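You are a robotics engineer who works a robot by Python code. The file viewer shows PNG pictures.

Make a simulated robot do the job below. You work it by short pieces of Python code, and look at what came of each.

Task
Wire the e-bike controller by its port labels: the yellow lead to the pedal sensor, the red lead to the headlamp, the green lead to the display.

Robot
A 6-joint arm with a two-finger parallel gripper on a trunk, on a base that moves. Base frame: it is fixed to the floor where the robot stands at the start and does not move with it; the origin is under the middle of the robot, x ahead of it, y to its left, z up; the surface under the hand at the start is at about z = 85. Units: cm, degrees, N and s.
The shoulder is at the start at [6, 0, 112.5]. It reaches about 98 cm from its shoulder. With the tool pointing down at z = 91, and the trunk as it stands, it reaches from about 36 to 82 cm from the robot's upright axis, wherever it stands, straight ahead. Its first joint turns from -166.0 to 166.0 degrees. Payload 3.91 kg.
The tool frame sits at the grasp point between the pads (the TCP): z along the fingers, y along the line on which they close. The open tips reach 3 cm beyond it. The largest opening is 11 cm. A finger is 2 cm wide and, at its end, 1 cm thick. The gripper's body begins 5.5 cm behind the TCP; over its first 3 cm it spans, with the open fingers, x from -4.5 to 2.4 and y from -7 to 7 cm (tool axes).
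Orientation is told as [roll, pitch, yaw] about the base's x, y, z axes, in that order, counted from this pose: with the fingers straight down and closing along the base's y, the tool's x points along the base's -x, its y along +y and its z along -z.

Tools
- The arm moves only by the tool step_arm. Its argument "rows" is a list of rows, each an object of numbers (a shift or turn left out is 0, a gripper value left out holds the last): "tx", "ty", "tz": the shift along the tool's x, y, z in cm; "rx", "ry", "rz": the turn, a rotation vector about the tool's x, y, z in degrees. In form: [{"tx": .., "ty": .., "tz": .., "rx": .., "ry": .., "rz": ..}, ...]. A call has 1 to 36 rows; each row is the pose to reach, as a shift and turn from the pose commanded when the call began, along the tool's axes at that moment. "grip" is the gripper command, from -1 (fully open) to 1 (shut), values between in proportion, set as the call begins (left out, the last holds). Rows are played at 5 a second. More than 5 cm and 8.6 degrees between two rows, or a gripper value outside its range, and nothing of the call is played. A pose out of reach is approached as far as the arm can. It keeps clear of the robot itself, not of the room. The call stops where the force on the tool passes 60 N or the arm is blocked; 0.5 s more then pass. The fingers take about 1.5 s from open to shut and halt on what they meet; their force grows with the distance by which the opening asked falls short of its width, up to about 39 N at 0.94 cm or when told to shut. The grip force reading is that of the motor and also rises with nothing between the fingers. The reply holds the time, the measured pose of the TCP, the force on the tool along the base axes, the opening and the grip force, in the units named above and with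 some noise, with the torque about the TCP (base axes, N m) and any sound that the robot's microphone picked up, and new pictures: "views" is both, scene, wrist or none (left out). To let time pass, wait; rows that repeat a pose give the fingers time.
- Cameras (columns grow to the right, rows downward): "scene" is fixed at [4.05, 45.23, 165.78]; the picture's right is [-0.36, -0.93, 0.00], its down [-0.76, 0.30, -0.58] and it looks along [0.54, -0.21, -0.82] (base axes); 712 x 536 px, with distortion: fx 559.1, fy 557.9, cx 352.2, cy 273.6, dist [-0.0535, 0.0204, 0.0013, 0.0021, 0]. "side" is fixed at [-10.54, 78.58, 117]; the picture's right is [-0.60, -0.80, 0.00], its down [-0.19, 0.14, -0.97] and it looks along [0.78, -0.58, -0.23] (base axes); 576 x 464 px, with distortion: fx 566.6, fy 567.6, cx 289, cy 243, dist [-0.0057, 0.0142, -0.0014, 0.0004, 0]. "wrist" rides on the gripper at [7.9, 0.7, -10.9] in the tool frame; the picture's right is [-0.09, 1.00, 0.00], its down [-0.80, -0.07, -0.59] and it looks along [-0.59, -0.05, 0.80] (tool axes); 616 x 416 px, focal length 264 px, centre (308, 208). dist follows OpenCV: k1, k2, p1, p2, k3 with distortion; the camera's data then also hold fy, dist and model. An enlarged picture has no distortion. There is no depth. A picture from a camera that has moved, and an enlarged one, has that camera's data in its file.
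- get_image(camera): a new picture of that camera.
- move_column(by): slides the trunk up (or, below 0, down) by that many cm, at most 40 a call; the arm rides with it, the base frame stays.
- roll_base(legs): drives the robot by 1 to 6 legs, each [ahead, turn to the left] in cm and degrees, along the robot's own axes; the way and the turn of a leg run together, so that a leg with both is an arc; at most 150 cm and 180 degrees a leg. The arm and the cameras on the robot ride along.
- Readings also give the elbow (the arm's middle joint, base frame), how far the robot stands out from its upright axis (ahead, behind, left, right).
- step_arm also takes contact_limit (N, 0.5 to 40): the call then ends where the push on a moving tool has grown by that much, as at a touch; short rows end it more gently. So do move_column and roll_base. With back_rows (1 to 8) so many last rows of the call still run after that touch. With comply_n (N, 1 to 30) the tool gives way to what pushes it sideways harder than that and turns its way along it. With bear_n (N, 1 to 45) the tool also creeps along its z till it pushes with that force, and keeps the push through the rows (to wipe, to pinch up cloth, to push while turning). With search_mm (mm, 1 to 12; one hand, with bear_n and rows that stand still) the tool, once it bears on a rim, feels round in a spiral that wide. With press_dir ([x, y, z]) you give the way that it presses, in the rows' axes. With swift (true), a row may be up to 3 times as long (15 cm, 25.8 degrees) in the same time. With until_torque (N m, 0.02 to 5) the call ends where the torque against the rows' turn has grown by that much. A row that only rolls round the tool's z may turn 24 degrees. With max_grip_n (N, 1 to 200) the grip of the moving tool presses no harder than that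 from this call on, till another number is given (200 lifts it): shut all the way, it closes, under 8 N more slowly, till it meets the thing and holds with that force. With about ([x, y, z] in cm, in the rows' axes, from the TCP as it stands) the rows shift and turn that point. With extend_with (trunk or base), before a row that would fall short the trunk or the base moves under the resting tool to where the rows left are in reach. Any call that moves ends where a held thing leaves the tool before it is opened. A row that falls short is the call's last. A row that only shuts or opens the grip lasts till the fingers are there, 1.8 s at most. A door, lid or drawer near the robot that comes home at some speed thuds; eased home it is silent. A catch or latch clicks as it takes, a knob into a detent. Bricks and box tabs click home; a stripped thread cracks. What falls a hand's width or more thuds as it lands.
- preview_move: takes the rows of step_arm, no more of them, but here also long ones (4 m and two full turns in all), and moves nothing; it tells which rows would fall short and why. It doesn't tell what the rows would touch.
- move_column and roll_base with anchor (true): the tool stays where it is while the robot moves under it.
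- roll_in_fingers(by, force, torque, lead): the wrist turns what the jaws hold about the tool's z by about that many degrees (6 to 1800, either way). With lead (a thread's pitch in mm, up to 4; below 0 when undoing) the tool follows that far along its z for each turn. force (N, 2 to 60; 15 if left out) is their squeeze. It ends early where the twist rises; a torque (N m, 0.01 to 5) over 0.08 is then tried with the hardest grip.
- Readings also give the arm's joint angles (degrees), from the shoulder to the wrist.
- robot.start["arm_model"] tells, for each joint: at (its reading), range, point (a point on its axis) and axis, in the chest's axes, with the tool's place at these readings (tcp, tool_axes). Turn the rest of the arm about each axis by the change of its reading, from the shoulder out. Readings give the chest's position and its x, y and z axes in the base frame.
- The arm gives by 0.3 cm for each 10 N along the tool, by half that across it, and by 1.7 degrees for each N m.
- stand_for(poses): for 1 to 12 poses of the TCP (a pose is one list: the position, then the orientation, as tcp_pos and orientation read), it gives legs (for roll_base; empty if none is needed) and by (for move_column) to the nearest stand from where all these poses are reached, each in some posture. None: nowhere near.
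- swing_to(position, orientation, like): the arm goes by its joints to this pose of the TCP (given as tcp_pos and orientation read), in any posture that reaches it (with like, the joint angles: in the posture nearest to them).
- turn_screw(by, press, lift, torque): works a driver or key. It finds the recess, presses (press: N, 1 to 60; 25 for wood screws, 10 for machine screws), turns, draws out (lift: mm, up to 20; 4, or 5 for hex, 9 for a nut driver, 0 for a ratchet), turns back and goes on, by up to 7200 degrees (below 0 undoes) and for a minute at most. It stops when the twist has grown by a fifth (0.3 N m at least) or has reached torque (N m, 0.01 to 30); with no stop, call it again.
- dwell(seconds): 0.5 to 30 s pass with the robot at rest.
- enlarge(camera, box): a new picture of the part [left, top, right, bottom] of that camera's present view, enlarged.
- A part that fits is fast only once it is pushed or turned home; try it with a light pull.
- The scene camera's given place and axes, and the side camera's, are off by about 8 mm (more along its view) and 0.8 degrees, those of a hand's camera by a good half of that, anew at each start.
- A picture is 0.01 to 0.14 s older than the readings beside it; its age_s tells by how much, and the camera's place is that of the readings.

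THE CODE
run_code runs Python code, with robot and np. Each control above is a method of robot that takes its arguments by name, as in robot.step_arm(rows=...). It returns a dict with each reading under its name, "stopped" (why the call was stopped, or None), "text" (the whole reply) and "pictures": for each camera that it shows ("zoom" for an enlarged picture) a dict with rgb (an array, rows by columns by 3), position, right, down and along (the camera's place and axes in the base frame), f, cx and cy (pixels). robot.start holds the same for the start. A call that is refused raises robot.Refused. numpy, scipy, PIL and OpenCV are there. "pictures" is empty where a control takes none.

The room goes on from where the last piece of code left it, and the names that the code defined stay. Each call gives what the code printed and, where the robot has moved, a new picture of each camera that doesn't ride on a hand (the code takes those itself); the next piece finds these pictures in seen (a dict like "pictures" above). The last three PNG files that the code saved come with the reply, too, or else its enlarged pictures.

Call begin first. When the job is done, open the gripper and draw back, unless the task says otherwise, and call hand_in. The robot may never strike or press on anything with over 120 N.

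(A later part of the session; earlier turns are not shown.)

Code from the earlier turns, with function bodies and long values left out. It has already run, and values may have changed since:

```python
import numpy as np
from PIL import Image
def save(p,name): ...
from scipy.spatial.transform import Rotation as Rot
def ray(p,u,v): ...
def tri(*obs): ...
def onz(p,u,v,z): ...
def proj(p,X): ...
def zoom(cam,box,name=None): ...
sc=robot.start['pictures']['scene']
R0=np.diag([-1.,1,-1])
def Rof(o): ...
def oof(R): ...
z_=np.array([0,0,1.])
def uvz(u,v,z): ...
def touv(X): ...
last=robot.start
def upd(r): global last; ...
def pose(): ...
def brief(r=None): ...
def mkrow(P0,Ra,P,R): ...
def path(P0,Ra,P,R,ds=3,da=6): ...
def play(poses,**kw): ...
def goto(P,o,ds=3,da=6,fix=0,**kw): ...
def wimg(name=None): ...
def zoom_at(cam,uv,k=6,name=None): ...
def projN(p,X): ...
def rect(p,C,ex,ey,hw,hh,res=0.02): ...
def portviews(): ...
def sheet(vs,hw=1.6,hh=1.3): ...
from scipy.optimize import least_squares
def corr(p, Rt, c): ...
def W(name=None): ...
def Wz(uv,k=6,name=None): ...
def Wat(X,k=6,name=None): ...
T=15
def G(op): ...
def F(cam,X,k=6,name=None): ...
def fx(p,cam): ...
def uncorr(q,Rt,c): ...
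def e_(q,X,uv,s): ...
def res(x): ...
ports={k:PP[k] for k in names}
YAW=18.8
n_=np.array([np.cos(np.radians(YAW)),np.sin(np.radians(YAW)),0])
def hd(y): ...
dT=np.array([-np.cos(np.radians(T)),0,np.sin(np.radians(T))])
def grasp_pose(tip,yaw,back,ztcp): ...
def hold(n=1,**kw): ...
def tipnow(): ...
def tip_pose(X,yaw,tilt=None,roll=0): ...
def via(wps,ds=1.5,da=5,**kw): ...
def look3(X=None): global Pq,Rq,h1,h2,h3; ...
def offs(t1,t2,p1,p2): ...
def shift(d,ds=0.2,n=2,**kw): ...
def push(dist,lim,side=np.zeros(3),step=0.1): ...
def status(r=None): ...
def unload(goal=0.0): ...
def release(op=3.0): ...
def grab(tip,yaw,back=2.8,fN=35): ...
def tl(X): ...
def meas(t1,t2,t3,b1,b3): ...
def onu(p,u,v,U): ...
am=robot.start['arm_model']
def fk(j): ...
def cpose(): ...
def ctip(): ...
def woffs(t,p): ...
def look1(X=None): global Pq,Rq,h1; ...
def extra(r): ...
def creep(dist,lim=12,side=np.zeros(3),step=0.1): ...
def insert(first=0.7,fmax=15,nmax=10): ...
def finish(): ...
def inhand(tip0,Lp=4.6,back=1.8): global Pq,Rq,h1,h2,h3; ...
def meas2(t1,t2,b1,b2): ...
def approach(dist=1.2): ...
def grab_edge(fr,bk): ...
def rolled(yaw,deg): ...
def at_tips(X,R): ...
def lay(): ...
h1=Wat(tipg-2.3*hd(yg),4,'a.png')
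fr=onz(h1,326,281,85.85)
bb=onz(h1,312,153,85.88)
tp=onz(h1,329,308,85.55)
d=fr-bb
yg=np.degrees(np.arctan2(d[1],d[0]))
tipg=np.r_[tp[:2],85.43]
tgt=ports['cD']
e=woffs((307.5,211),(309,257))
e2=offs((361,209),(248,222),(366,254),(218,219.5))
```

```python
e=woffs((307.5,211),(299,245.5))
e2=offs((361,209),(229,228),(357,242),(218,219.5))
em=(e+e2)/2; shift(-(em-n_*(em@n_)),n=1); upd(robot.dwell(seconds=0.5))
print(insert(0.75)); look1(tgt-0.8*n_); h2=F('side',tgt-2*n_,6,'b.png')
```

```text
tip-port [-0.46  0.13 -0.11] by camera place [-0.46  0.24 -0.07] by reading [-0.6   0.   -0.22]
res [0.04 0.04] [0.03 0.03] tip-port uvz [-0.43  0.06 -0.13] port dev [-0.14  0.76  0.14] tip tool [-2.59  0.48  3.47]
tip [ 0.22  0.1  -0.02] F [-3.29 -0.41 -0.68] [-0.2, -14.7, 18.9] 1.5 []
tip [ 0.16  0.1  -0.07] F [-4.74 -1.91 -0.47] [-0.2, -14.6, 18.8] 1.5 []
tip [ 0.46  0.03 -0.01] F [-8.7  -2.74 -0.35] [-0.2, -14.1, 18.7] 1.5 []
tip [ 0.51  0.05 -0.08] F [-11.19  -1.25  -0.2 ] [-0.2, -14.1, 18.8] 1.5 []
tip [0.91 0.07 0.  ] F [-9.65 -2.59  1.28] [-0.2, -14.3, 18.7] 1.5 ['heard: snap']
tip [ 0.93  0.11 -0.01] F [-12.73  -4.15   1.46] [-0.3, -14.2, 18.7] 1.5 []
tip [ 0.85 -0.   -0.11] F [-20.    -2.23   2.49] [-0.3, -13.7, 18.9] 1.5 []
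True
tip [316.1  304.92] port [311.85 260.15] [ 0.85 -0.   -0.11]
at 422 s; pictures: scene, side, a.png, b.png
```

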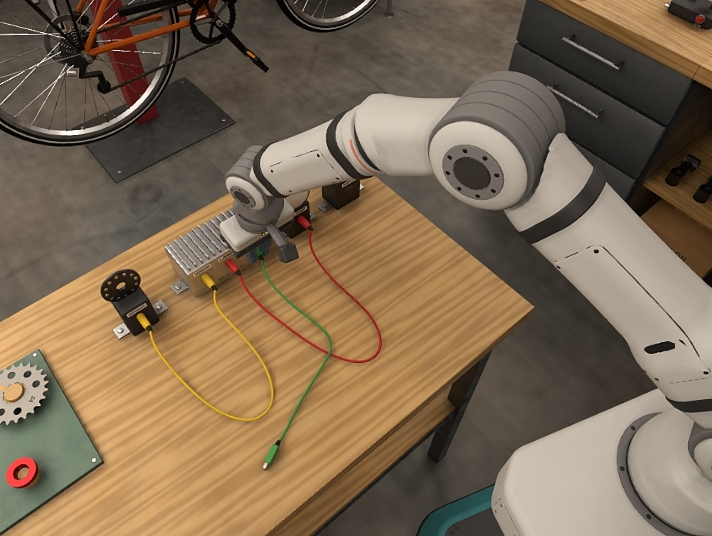

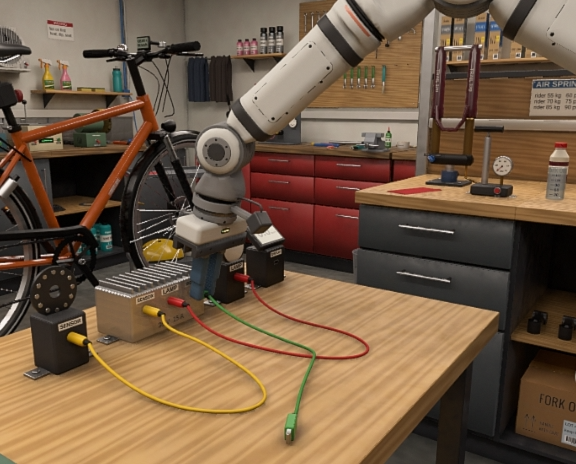

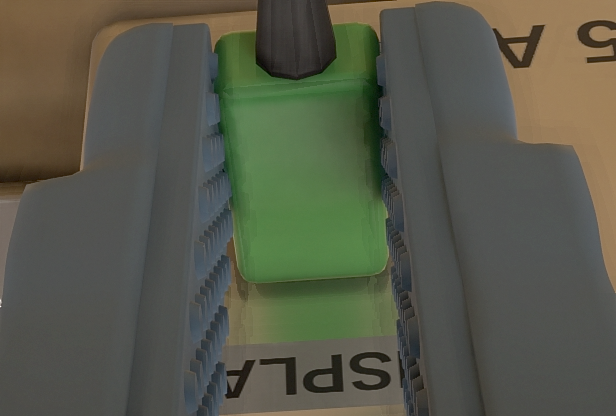

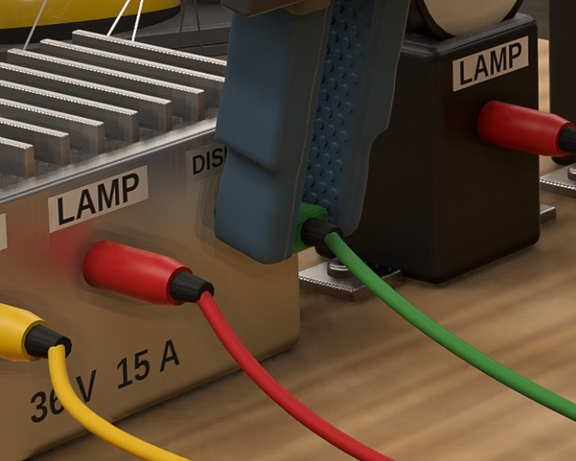

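```python
finish()
via([(uvz(60,14,102),Rof([0,-T,40])),(uvz(50,12,106),Rof([0,0,100]))],ds=3,da=7); upd(robot.dwell(seconds=1)); brief()
XR=onz(fx(sc,'scene'),271,455,85.7)
F('side',ports['cL'],5,'a.png'); h2=F('side',XR,6,'b.png'); h3=F('scene',XR,6,'c.png')
```

```text
tip [ 0.97 -0.02 -0.02] F [-14.1   -4.7    1.59] [-0.3, -14.1, 18.7] 1.5 []
tip [ 0.95  0.14 -0.  ] F [-6.86 -4.05  0.79] [-0.3, -14.5, 18.7] 1.5 []
tip [ 0.98  0.07 -0.12] F [-2.07 -1.9   0.78] [-0.2, -14.7, 18.8] 1.5 []
tip [ 0.98  0.07 -0.13] F [-2.18 -2.17  0.37] [-0.2, -14.7, 18.8] 1.5 []
tip [ 0.99  0.07 -0.12] F [-0.3  -3.05 -0.8 ] [-0.3, -14.7, 18.8] 1.5 []
tip [ 0.99  0.09 -0.06] F [ 2.85 -3.26 -1.43] [-0.1, -15.1, 18.8] 1.5 []
tip [0.9  0.05 0.02] F [-1.76 -1.98 -0.5 ] [-0.1, -14.6, 18.7] 1.5 []
t 435.6 pos [61.2, 38.14, 97.05] ori [-0.1, -14.6, 18.7] F [-0.1, 0.3, 0.5] open 2.99 gf 0.1 stop None j [-36.0, 45.8, 0.0, 83.9, -7.5, 36.4, 22.7]
t 439.6 pos [43.6, 27.42, 105.83] ori [-0.2, -0.2, 100.4] F [0.5, -0.8, -0.2] open 2.99 gf 0.0 stop None j [-36.2, 19.4, 0.0, 113.8, 0.1, 46.6, -64.3]
at 440 s; pictures: scene, side, a.png, b.png, c.png
```

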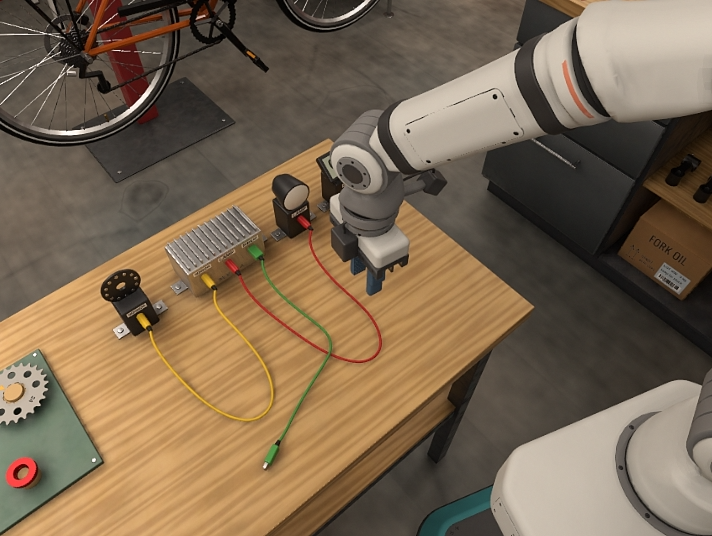

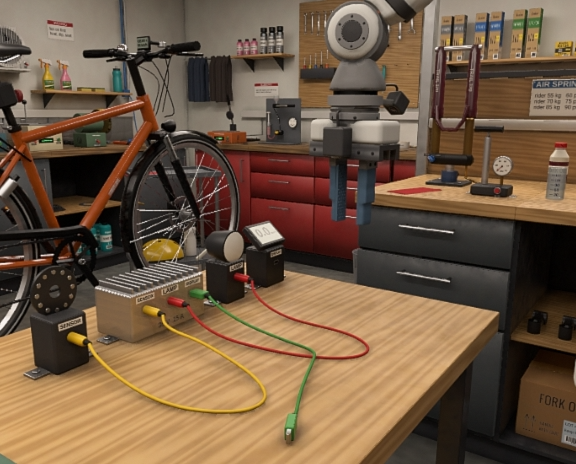

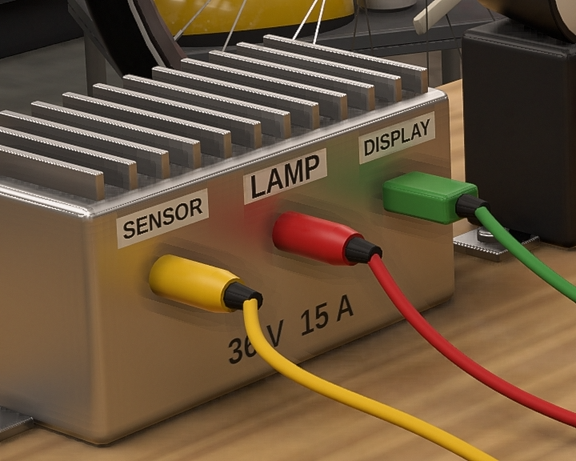

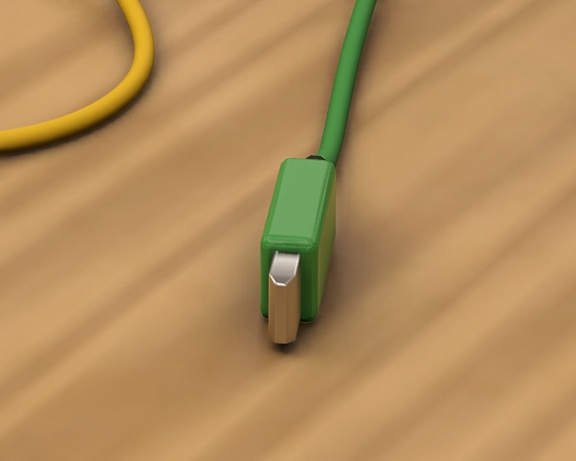

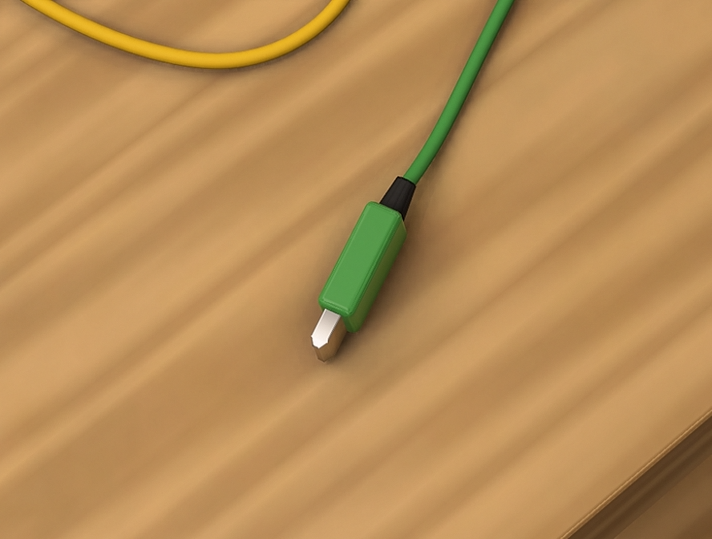

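```python
A=tri((h2,289,241),(h3,336,305))[0]; B=tri((h2,310,160),(h3,384,207))[0]; d=A-B; yR=np.degrees(np.arctan2(d[1],d[0])); cR=(A+B)/2; print(A,B,yR,touv(cR))
def rolled2(yp,deg): return Rot.from_rotvec(np.radians(deg)*hd(yp)).as_matrix()@Rof([0,0,yp-180])
via([(np.array([38,40,104]),Rof([0,0,30])),(np.r_[cR[:2],99],Rof([0,0,yR-180])),(np.r_[cR[:2],93],Rof([0,0,yR-180]))],ds=2.5,da=7,grip=G(2.6)); upd(robot.dwell(seconds=0.5)); brief()
h1=Wat(cR,3.5,'a.png'); print(projN(h1,A),projN(h1,B))
wp=[at_tips(uvz(45,30,92),rolled2(150,15)),at_tips(uvz(44,20,95),rolled2(185,35)),at_tips(uvz(45,9,95),rolled2(225,40)),at_tips(uvz(49,0,93),rolled2(265,45)),at_tips(uvz(54,-6,89),rolled2(300,47)),at_tips(uvz(54,-6,86),rolled2(300,47))]
P0,Ra=pose(); print(robot.preview_move(rows=[mkrow(P0,Ra,*w_) for w_ in wp])['text'])
```

```text
[30.03 47.64 86.38] [31.86 45.85 86.42] 135.57660236845604 [44.36 34.28 86.4 ]
t 445.5 pos [31.03, 46.98, 92.97] ori [0.0, -0.1, -44.5] F [-0.8, 0.3, -0.9] open 2.59 gf 0.1 stop None j [-62.0, 39.1, 0.0, 104.7, -0.2, 36.1, 106.7]
[302.91 143.72] [313.26 266.94]
would fall short: row 5, 6 (row 5: joint 3 at its end (1 is at the shoulder); short by 9.7 cm and 37.0 degrees; another posture of the arm reaches the last pose; with extend_with the robot looks for a place from which the rows are in reach)
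at 445 s; pictures: scene, side, a.png
```

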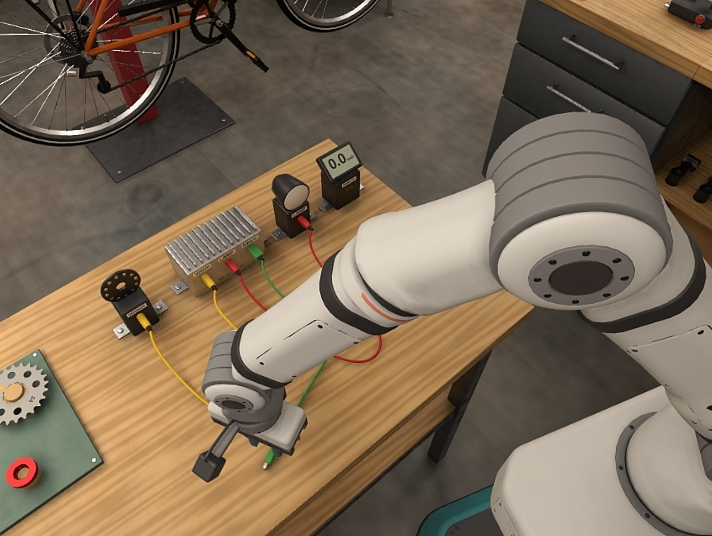

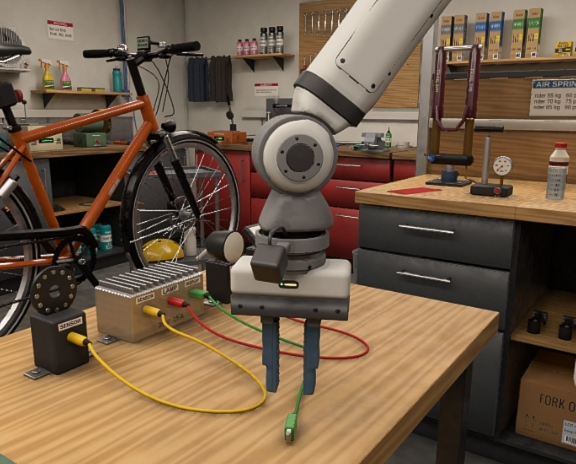

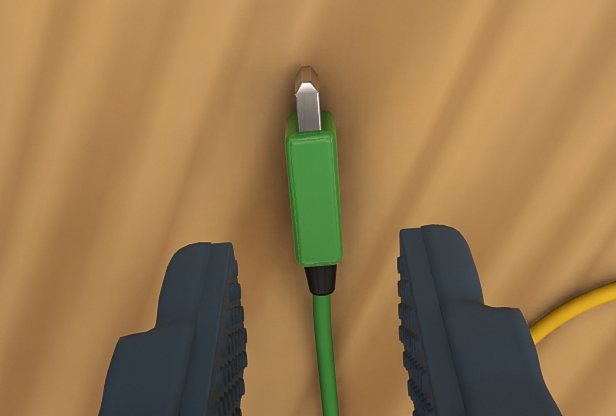

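```python
JI=[0,1,3,4,5,6]
def fkfull(j):
    Tm=np.eye(4)
    for a,p_,q0,q in zip(am['axis'],am['point'],am['at'],j):
        if np.linalg.norm(a)<0.5: continue
        Rr=Rot.from_rotvec(np.array(a)/np.linalg.norm(a)*np.radians(q-q0)).as_matrix(); M=np.eye(4); M[:3,:3]=Rr; M[:3,3]=np.array(p_)-Rr@np.array(p_); Tm=Tm@M
    return Tm[:3,:3]@np.array(am['tcp'])+Tm[:3,3]+np.array(last['chest position']),Tm[:3,:3]@R0
def ik(P,R,j0):
    j=np.array(j0,float)
    def f(x):
        j[JI]=x; p,r=fkfull(j); return np.r_[p-P,Rot.from_matrix(r@R.T).as_rotvec()*20]
    s=least_squares(f,j[JI].copy()); j[JI]=s.x; return j.copy()
def trace(wps,j0=None,start=None):
    j=last['joint angles'] if j0 is None else j0; P0,Ra=start or pose()
    for P,R in wps:
        mx=0
        for p,r in path(P0,Ra,P,R,2,6):
            jn=ik(p,r,j); mx=max(mx,np.abs(jn-np.array(j)).max()); j=jn
        print(j.round(0),'max step',round(mx)); P0,Ra=P,R
    return j
for yp,pos in ((245,(47,-5)),(260,(50,-5))):
    print(yp)
    wp=[at_tips(uvz(45,30,92),rolled2(150,15)),at_tips(uvz(44,20,95),rolled2(180,35)),at_tips(uvz(44,9,95),rolled2(210,45)),at_tips(uvz(46,0,93),rolled2(235,45)),at_tips(uvz(*pos,89),rolled2(yp,47)),at_tips(uvz(*pos,86),rolled2(yp,47))]
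    trace(wp); P0,Ra=pose(); print(robot.preview_move(rows=[mkrow(P0,Ra,*w_) for w_ in wp])['text'])
for y in (-90,-110,-125):
    print(y,ik(uvz(48,-5,88.2),Rof([0,-T,y]),[-26.8,36.9,0,117.6,-29.9,31.2,125.1]).round(0))
```

```text
245
[-58.  42.   0.  97.  -1.  57.  88.] max step 5
[-58.  40.   0. 101. -19.  71.  69.] max step 3
[-57.  34.   0. 121. -47.  59.  64.] max step 6
[-45.  30.   0. 139. -88.  44.  74.] max step 10
[ -36.   37.    0.  144. -120.   47.   91.] max step 8
[ -36.   43.    0.  142. -123.   50.   96.] max step 3
every row is in reach
260
[-58.  42.   0.  97.  -1.  57.  88.] max step 5
[-58.  40.   0. 101. -19.  71.  69.] max step 3
[-57.  34.   0. 121. -47.  59.  64.] max step 6
[-45.  30.   0. 139. -88.  44.  74.] max step 10
[ -29.   37.    0.  145. -142.   48.   91.] max step 11
[ -29.   43.    0.  143. -144.   52.   95.] max step 3
every row is in reach
-90 [-21.  38.   0. 121. -30.  29. 139.]
-110 [-20.  40.   0. 118. -21.  34. 149.]
-125 [-19.  40.   0. 117. -15.  36. 157.]
at 445 s; pictures: scene, side
```

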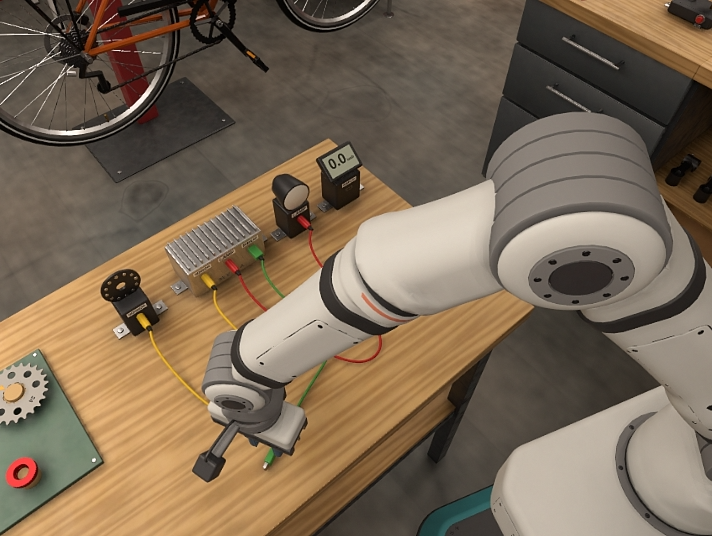

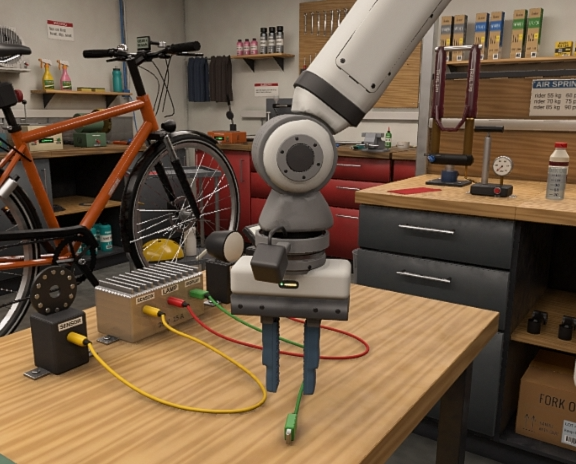

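```python
grab_edge((319.5,262),(310,138))
wp=[at_tips(uvz(45,30,92),rolled2(150,15)),at_tips(uvz(45,20,95),rolled2(180,35)),at_tips(uvz(45,9,95),rolled2(210,45))]
via(wp,ds=1.0,da=4); upd(robot.dwell(seconds=0.5)); brief()
```

```text
[30.98 46.91 86.4 ] -44.59033677393034 2.580815421345262
[-0.15 -0.12  0.17]
[31.18 46.98 88.65] [30.9  46.92 88.66]
t 452.3 pos [30.9, 46.94, 88.59] ori [0.0, -0.1, -44.5] F [0.3, 0.0, 0.0] open 0.91 gf 22.4 stop None j [-62.1, 44.0, 0.0, 104.3, -0.2, 31.6, 106.8]
t 454.1 pos [30.93, 47.01, 91.42] ori [0.0, -0.1, -44.5] F [-0.1, -0.3, -0.6] open 0.91 gf 22.9 stop None j [-62.1, 40.9, 0.0, 104.4, -0.2, 34.7, 106.8]
t 460.8 pos [38.52, 24.74, 97.46] ori [-45.0, 0.3, 30.1] F [-0.8, 0.7, -0.2] open 0.91 gf 22.6 stop None j [-55.9, 34.0, 0.0, 120.3, -47.3, 59.8, 63.0]
at 461 s; pictures: scene, side
```

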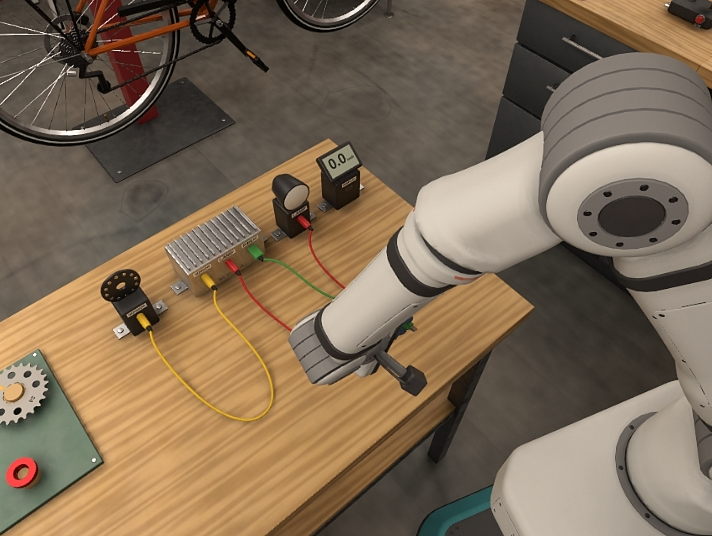

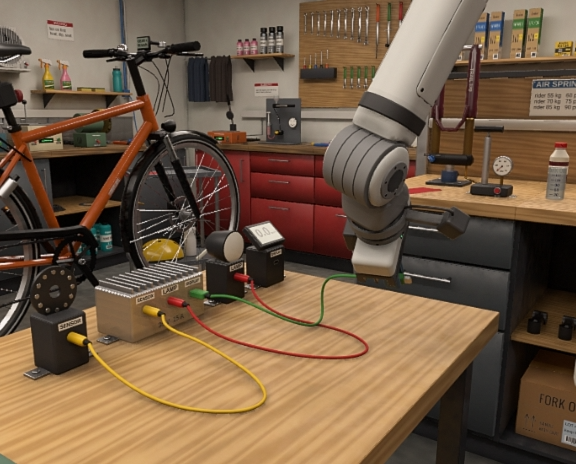

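```python
via([at_tips(uvz(47,0,93),rolled2(235,45)),at_tips(uvz(48,-5,90),rolled2(245,47))],ds=1.0,da=3)
via([at_tips(uvz(48,-5,88),rolled2(245,47))],ds=0.4,contact_limit=3); upd(robot.dwell(seconds=0.8)); brief()
W('a.png'); F('side',uvz(58,3,90),2.5,'b.png');
```

```text
t 467.0 pos [45.15, 11.64, 89.94] ori [-46.8, -0.5, 65.2] F [0.1, -0.5, 0.1] open 0.91 gf 22.3 stop None j [-35.0, 39.3, 0.0, 142.2, -121.7, 47.6, 92.5]
at 467 s; pictures: scene, side, a.png, b.png
```

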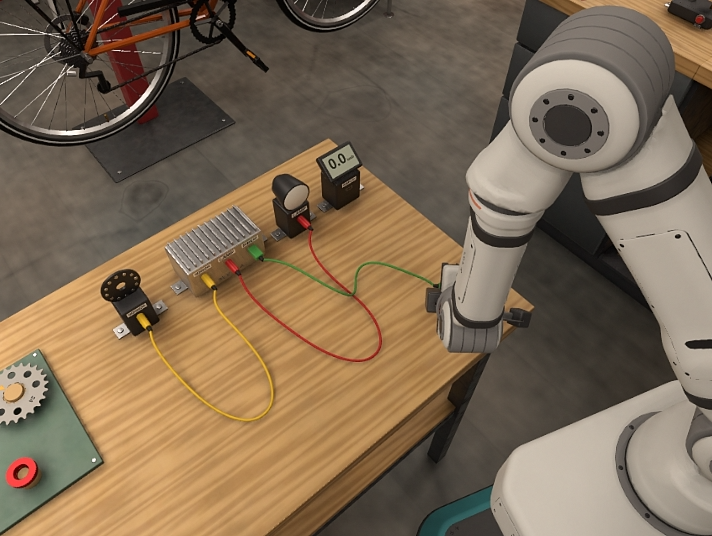

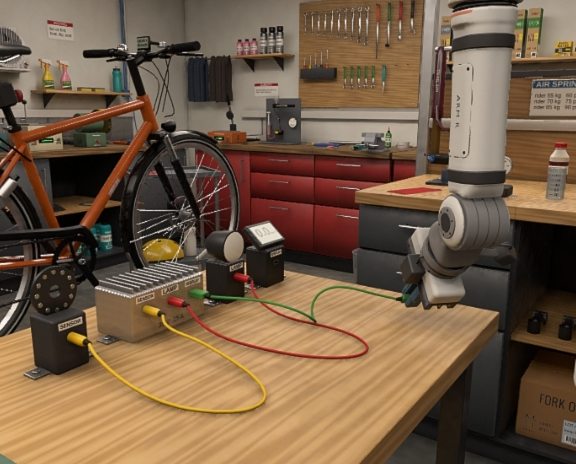

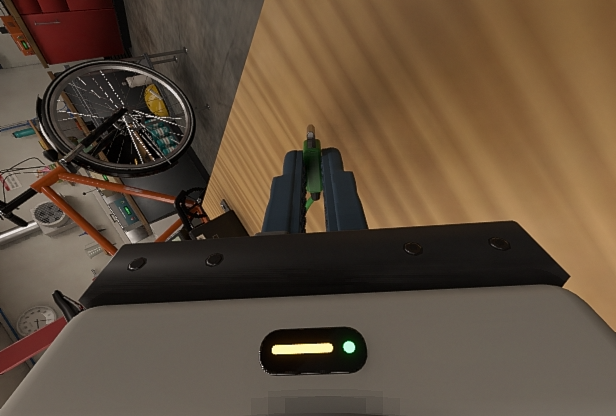

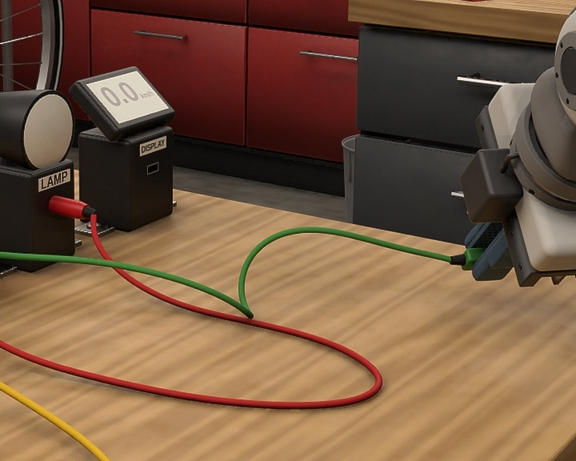

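```python
P0,Ra=pose(); play(path(P0,Ra,P0-2.4*z_,Ra,ds=0.1),contact_limit=2.5); brief(); X=pose()[0]+3*pose()[1][:,2]; print('tips',touv(X))
shift(0.3*z_,ds=0.15,n=0)
hold(5,grip=G(1.5)); upd(robot.dwell(seconds=1.5)); brief()
Wat(X,3,'a.png'); F('side',X,5,'b.png');
```

```text
STOPPED stopped in row 20: the force on the tool changed by as much as was asked; the commanded pose now lies on the row's line, as far along as the tool got
t 471.6 pos [45.13, 11.64, 88.13] ori [-46.8, -0.5, 65.2] F [0.2, -0.8, 0.5] open 0.91 gf 22.2 stop stopped in row 20: the force on the tool changed by as much as was asked; the commanded pose now lies on the row's line, as far along as the tool got j [-35.2, 42.6, 0.0, 141.3, -123.4, 48.9, 95.1]
tips [48.07 -5.02 86.08]
t 475.1 pos [45.08, 11.65, 88.64] ori [-46.7, -0.5, 65.2] F [-0.2, 0.7, -0.6] open 1.48 gf 0.2 stop None j [-35.2, 41.9, 0.0, 141.5, -123.0, 48.5, 94.6]
at 475 s; pictures: scene, side, a.png, b.png
```

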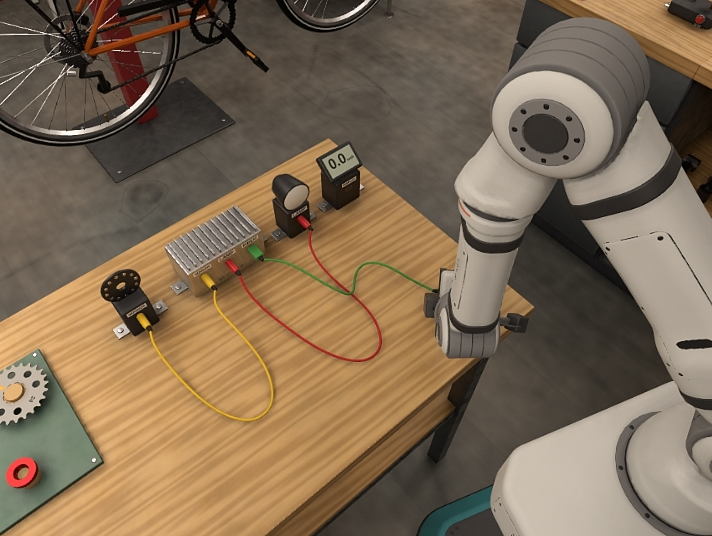

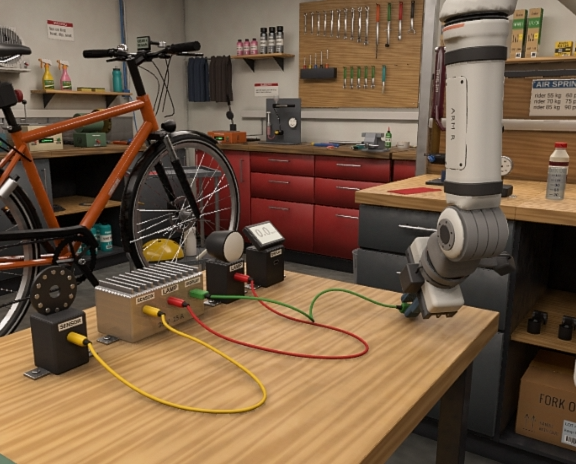

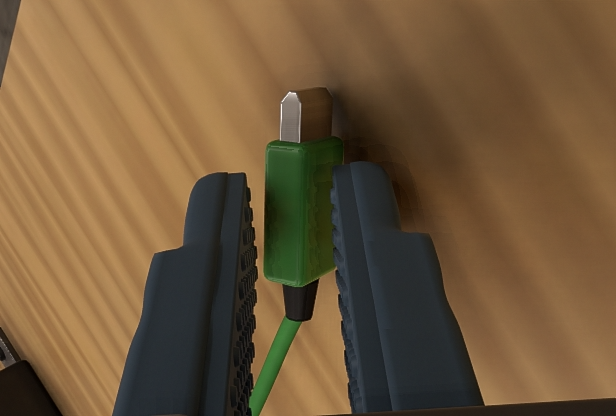

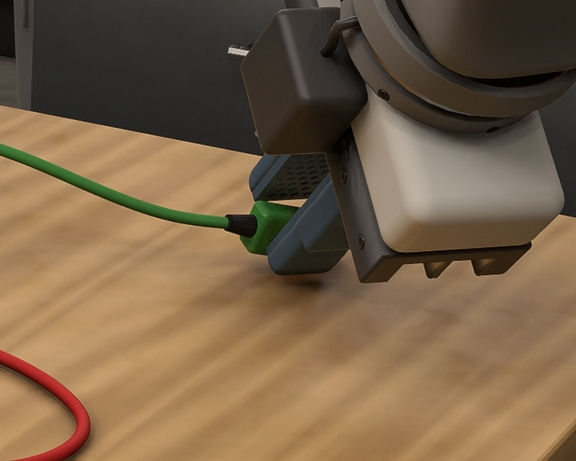

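```python
P0,Ra=pose()
via([(P0-2.0*Ra[:,2],Ra),(P0-3*Ra[:,2]+4*z_,Ra)],ds=0.3,contact_limit=4); upd(robot.dwell(seconds=1.5))
W('a.png')
via([at_tips(uvz(48,-5,98),rolled2(245,47))],ds=1.5)
wp=[at_tips(uvz(48,-5,99),rolled2(215,40)),at_tips(uvz(48,-7,100),rolled2(190,15)),(uvz(50,-10,104),Rof([0,-5,-20]))]
trace(wp); via(wp,ds=1.5,da=4); upd(robot.dwell(seconds=1)); brief()
h2=F('side',X,5,'b.png'); h3=F('scene',X,5,'c.png')
```

```text
[-35.  23.   0. 129. -60.  48.  50.] max step 9
[-20.  20.   0. 121. -21.  44.  26.] max step 7
[-10.  18.   0. 120.  -4.  38.  33.] max step 3
t 489.3 pos [50.57, 6.51, 104.06] ori [-0.2, -4.9, -19.9] F [-0.3, -0.1, 1.0] open 1.48 gf 0.0 stop None j [-9.5, 17.9, 0.0, 119.8, -4.2, 38.3, 32.5]
at 489 s; pictures: scene, side, a.png, b.png, c.png
```

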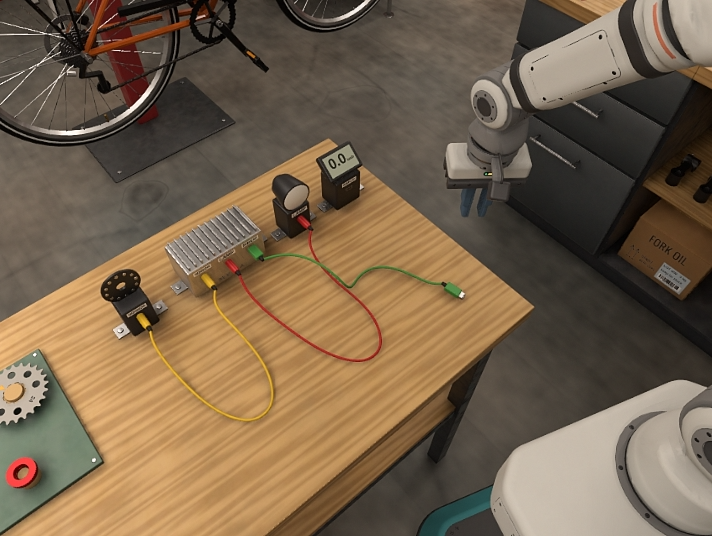

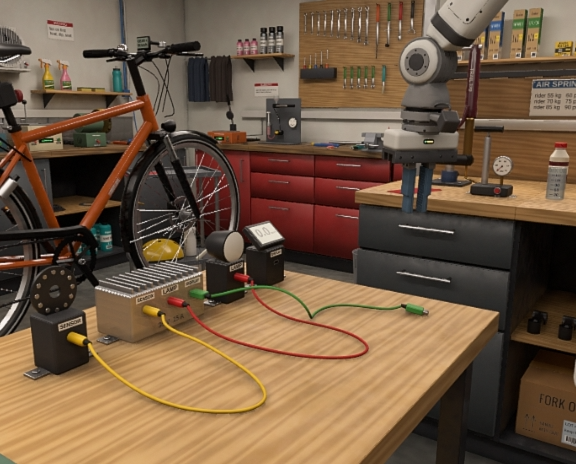

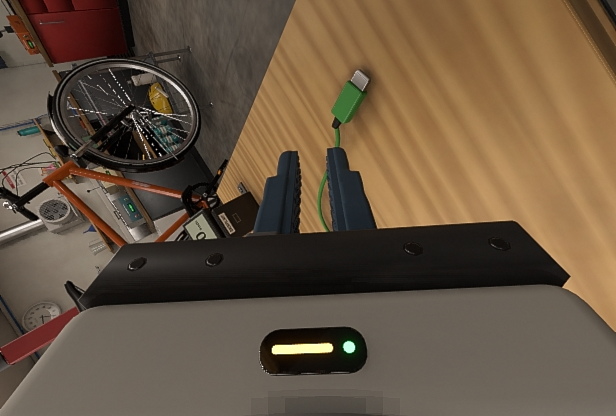

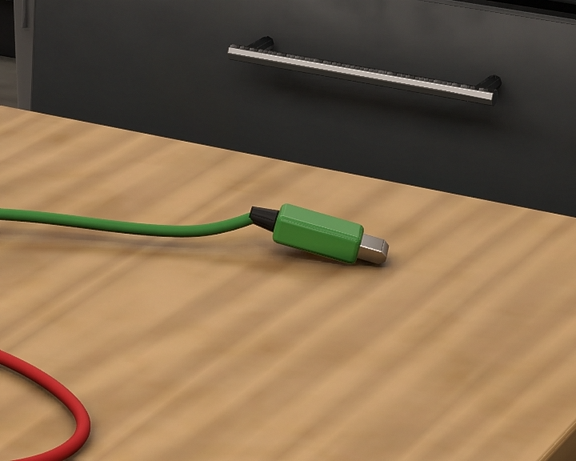

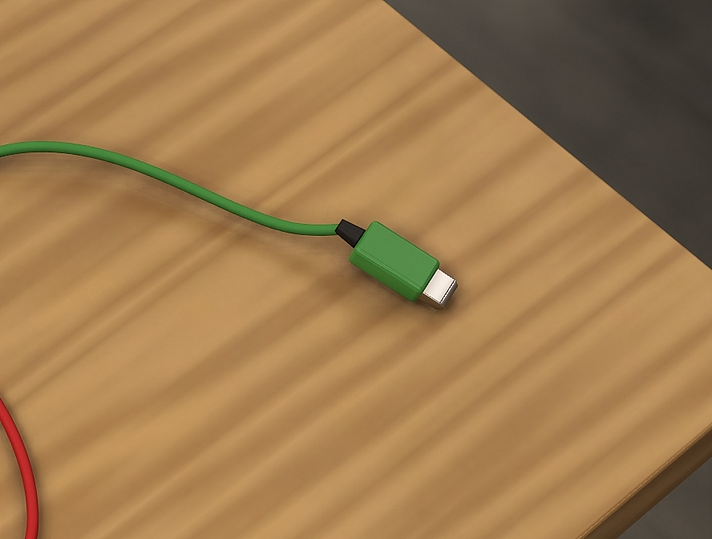

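```python
h2=F('side',X+1*hd(225),6); h3=F('scene',X+1*hd(225),6)
def up(p,c,w,name,k=3):
    im=Image.fromarray(p['rgb']).crop((c[0]-w,c[1]-int(w*.7),c[0]+w,c[1]+int(w*.7))).resize((2*w*k,2*int(w*.7)*k),Image.BICUBIC); im.save(name)
    q=dict(p); q['f']=p['f']*k; q['cx']=(p['cx']-(c[0]-w)+0.5)*k-0.5; q['cy']=(p['cy']-(c[1]-int(w*.7))+0.5)*k-0.5; return q
c0=onz(fx(sc,'scene'),454,291,85.6)
u2=up(h2,projN(h2,c0).astype(int),120,'a.png'); u3=up(h3,projN(h3,c0).astype(int),120,'b.png')
```

```text
at 489 s; pictures: a.png, b.png
```

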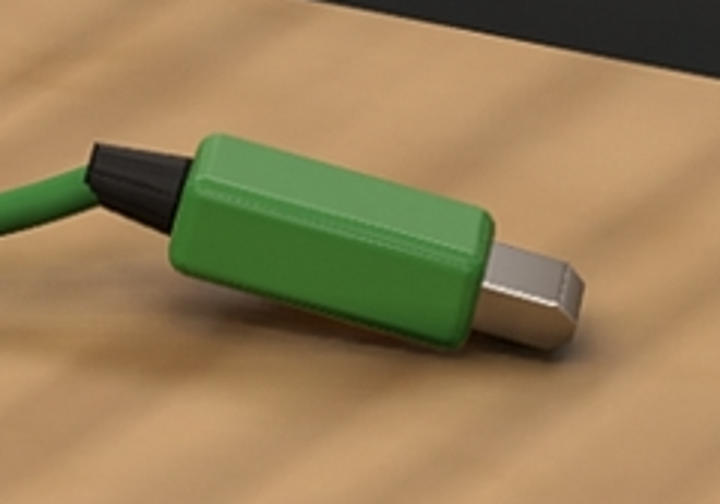

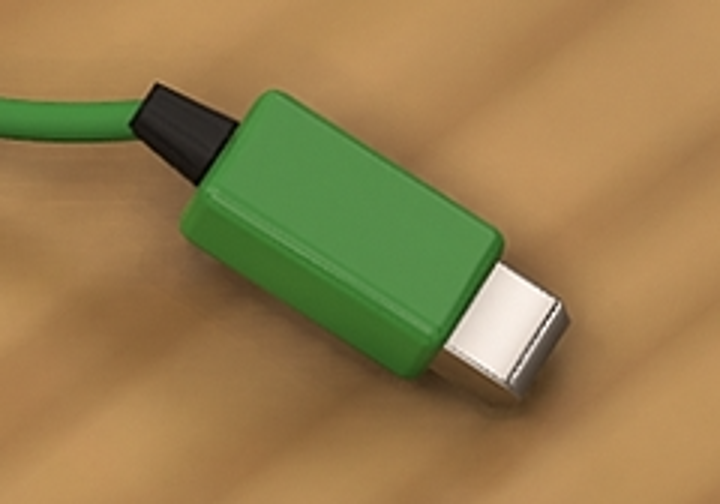

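```python
cs={'bn':((200,192),(203,192)),'bf':((215,137),(273,93)),'fn':((474,262),(437,336)),'ff':((490,212),(499,238)),'back':((90,168),(144,106)),'pn':((556,303),(506,381)),'pf':((571,260),(556,299))}
C_={k:tri((u2,*a_),(u3,*b_)) for k,(a_,b_) in cs.items()}
for k,v in C_.items(): print(k,*v)
C_={k:v[0] for k,v in C_.items()}
ax=(C_['fn']+C_['ff']-C_['bn']-C_['bf'])/2; wd=(C_['ff']+C_['bf']-C_['fn']-C_['bn'])/2
print('len',np.linalg.norm(ax),'yaw',np.degrees(np.arctan2(ax[1],ax[0])),'pitch',np.degrees(np.arcsin(ax[2]/np.linalg.norm(ax))),'w',np.linalg.norm(wd),'roll',np.degrees(np.arcsin(wd[2]/np.linalg.norm(wd))))
yg=np.degrees(np.arctan2(ax[1],ax[0])); cG=np.mean([C_[k] for k in ('bn','bf','fn','ff')],0); print(cG,touv(cG))
for tl_ in (15,5,0):
    trace([(np.r_[cG[:2],98],Rof([0,-tl_,-80])),(np.r_[cG[:2],94],Rof([0,-tl_,yg])),(np.r_[cG[:2],88.2],Rof([0,-tl_,yg]))])
```

```text
bn [47.74 10.41 86.26] [0.03 0.03]
bf [48.52  9.29 86.34] [0. 0.]
fn [45.69  8.92 85.85] [0.02 0.02]
ff [46.45  7.83 85.89] [0. 0.]
back [48.97 10.45 86.14] [0.02 0.02]
pn [45.17  8.38 85.49] [0.01 0.01]
pf [45.78  7.49 85.54] [0.02 0.02]
len 2.568079569934078 yaw -144.45712622055632 pitch -9.627584991132604 w 1.343230146694647 roll 2.4448271672682593
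[47.1   9.11 86.08] [47.52 -6.55 86.08]
[-20.  25.   0. 124. -25.  37. 121.] max step 8
[-15.  33.   0. 116.  -7.  45. 165.] max step 5
[-15.  41.   0. 116.  -8.  38. 167.] max step 2
[-15.  23.   0. 124.  -9.  33. 103.] max step 7
[-13.  30.   0. 122.  -3.  33. 161.] max step 6
[-13.  37.   0. 122.  -4.  25. 162.] max step 3
[-13.  23.   0. 125.  -0.  32.  93.] max step 6
[-13.  28.   0. 125.  -0.  27. 157.] max step 6
[-13.  36.   0. 125.  -0.  19. 157.] max step 3
at 489 s; pictures: none, as the robot has not moved
```

```python
Rg=Rof([0,-5,yg]); gp=np.r_[cG[:2],85.62]-0.1*hd(yg); Pg=gp-Rg@np.array([0,0,2.42]); print(Pg)
via([(np.r_[cG[:2],99],Rof([0,-5,-80])),(Pg+6*z_,Rg)],ds=1.5,da=6,grip=G(3.2)); goto(Pg+2.5*z_,Rg,ds=0.6); upd(robot.dwell(seconds=0.6)); brief()
h1=Wat(gp,4,'a.png')
for k,v in C_.items(): print(k,projN(h1,v))
```

```text
[47.35  9.29 88.03]
t 496.3 pos [47.4, 9.18, 90.38] ori [0.0, -4.8, -144.8] F [0.8, -0.4, 0.0] open 3.19 gf 0.0 stop None j [-13.3, 34.5, 0.0, 121.9, -3.5, 28.1, 161.4]
bn [255.28 162.14]
bf [345.96 157.85]
fn [275.77 287.96]
ff [353.87 284.11]
back [293.46  89.16]
pn [288.65 311.1 ]
pf [349.95 309.25]
at 496 s; pictures: scene, side, a.png
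```

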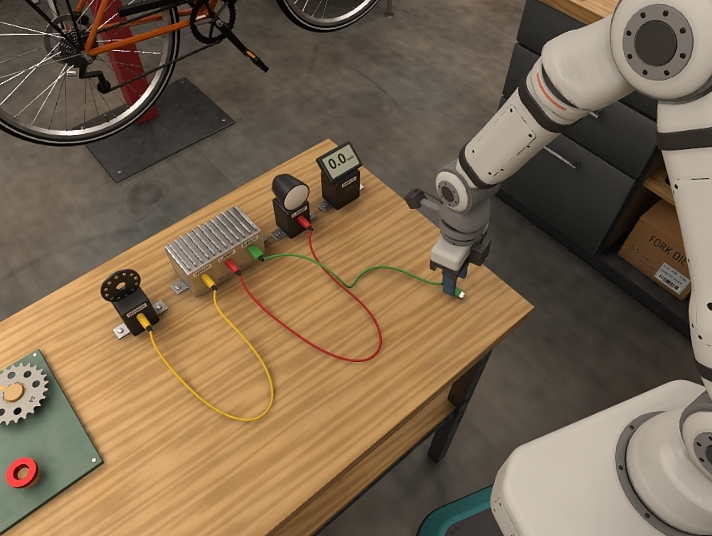

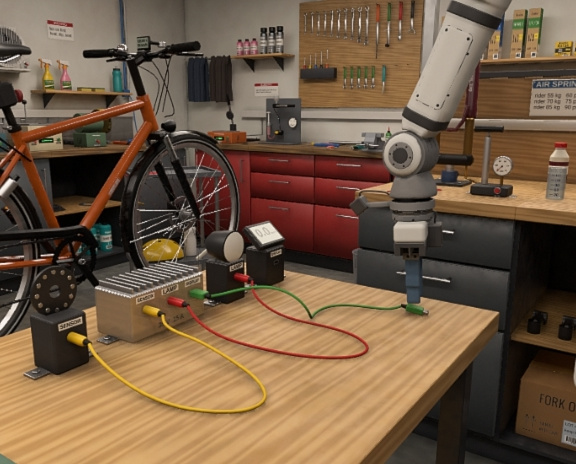

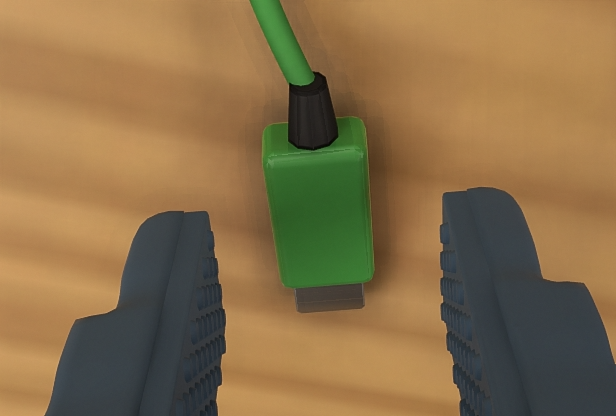

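```python
shift(-1.9*z_,ds=0.4,n=0,contact_limit=4)
P0,Ra=pose(); play(path(P0,Ra,P0-0.9*z_,Ra,ds=0.08),contact_limit=2.5); print(cpose()[0]-Pg,pose()[0]-Pg)
Wat(gp,4,'a.png')
hold(8,grip=1,max_grip_n=35); brief()
P0,Ra=pose(); goto(P0+3*z_+1.0*hd(yg+180),Ra,ds=0.6); upd(robot.dwell(seconds=0.6)); brief()
tip_t=np.array([0,0,2.45])+2.45*dT
Pq,Rq=cpose(); X=Pq+Rq@tip_t
h1=Wat(Pq+Rq@(tip_t-1.8*dT),4,'b.png'); h2=F('side',X,6,'c.png')
for h in (h1,h2): print(projN(h,X),projN(h,X-4.6*(Rq@dT)))
```

```text
STOPPED stopped in row 10: the force on the tool changed by as much as was asked; the commanded pose now lies on the row's line, as far along as the tool got
[ 0.33 -0.09  0.17] [0.09 0.17 0.09]
t 502.6 pos [47.47, 9.45, 88.11] ori [0.0, -4.9, -144.4] F [-0.8, -0.3, 2.0] open 1.5 gf 33.1 stop None j [-13.6, 37.8, 0.0, 121.5, -4.2, 25.2, 161.9]
t 504.8 pos [48.25, 9.96, 90.96] ori [0.0, -4.9, -144.4] F [-0.3, 0.5, 0.0] open 1.5 gf 33.9 stop None j [-14.1, 34.5, 0.0, 120.3, -3.5, 29.7, 161.7]
[313.26 288.37] [293.57  55.02]
[290.05 231.85] [123.19 187.22]
at 505 s; pictures: scene, side, a.png, b.png, c.png
```

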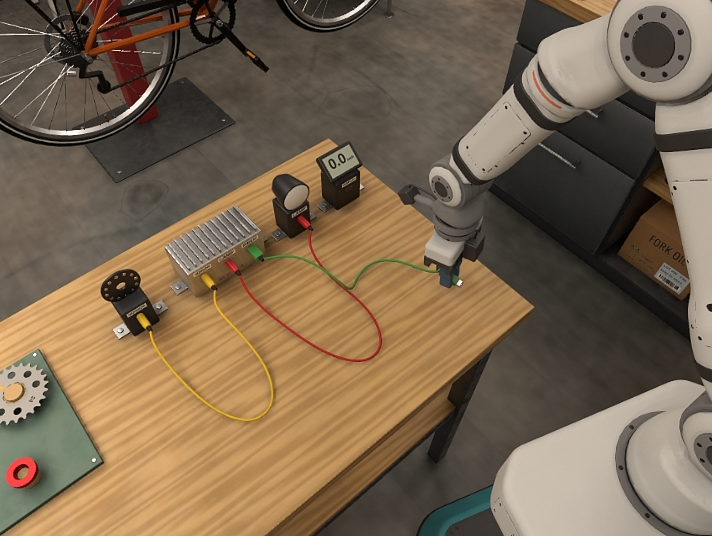

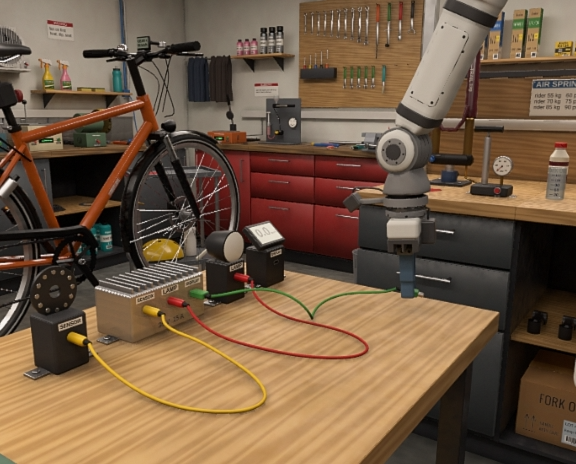

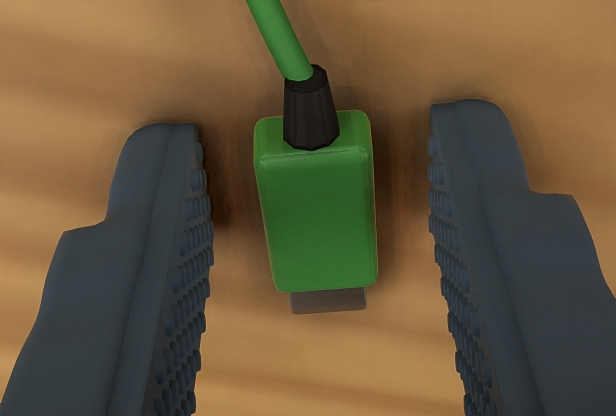

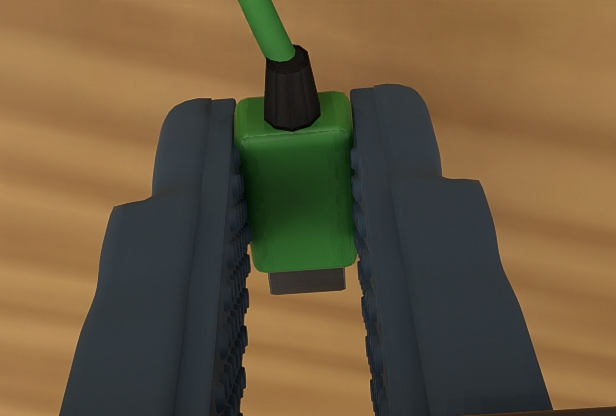

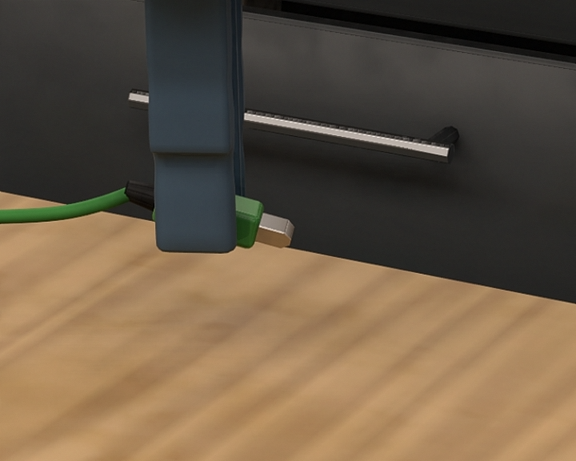

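```python
tip_t=meas2((308,289),(291,234),(287,57),(128,191))
wp=[(uvz(50,-6,95),Rof([0,-8,-120])),(uvz(53,-7,97),Rof([0,-12,-70])),(uvz(57,-7,97),Rof([0,-T,-20])),(uvz(62,-6,95),Rof([0,-T,20])),(uvz(63,-5,94),Rof([0,-T,45]))]
trace(wp); via(wp,ds=1.0,da=5); inhand(tip_t,4.6)
```

```text
tip [-2.4  -0.09  3.12] [0. 0.] back [ 1.98 -0.08  1.99] [0.04 0.04] len 4.514799225113144 dir [-0.97 -0.    0.25] nom [-0.97  0.    0.26]
[-16.  31.   0. 117.  -9.  38. 144.] max step 4
[-18.  30.   0. 116. -21.  36. 105.] max step 5
[-17.  30.   0. 116. -23.  24.  57.] max step 7
[-14.  36.   0. 108.   4.  21. -10.] max step 10
[-13.  39.   0. 105.  19.  25. -49.] max step 9
t 514.3 pos [61.18, 15.58, 93.94] ori [0.1, -14.8, 44.8] F [-0.1, -0.1, -0.6] open 1.51 gf 33.3 stop None j [-13.0, 38.5, 0.0, 105.1, 18.9, 24.9, -48.2]
[316.15 285.14] [295.17  52.84]
[289.91 230.99] [446.08 237.07]
[354.87 268.76] [500.55 316.07]
at 514 s; pictures: scene, side, a.png, b.png, c.png
```

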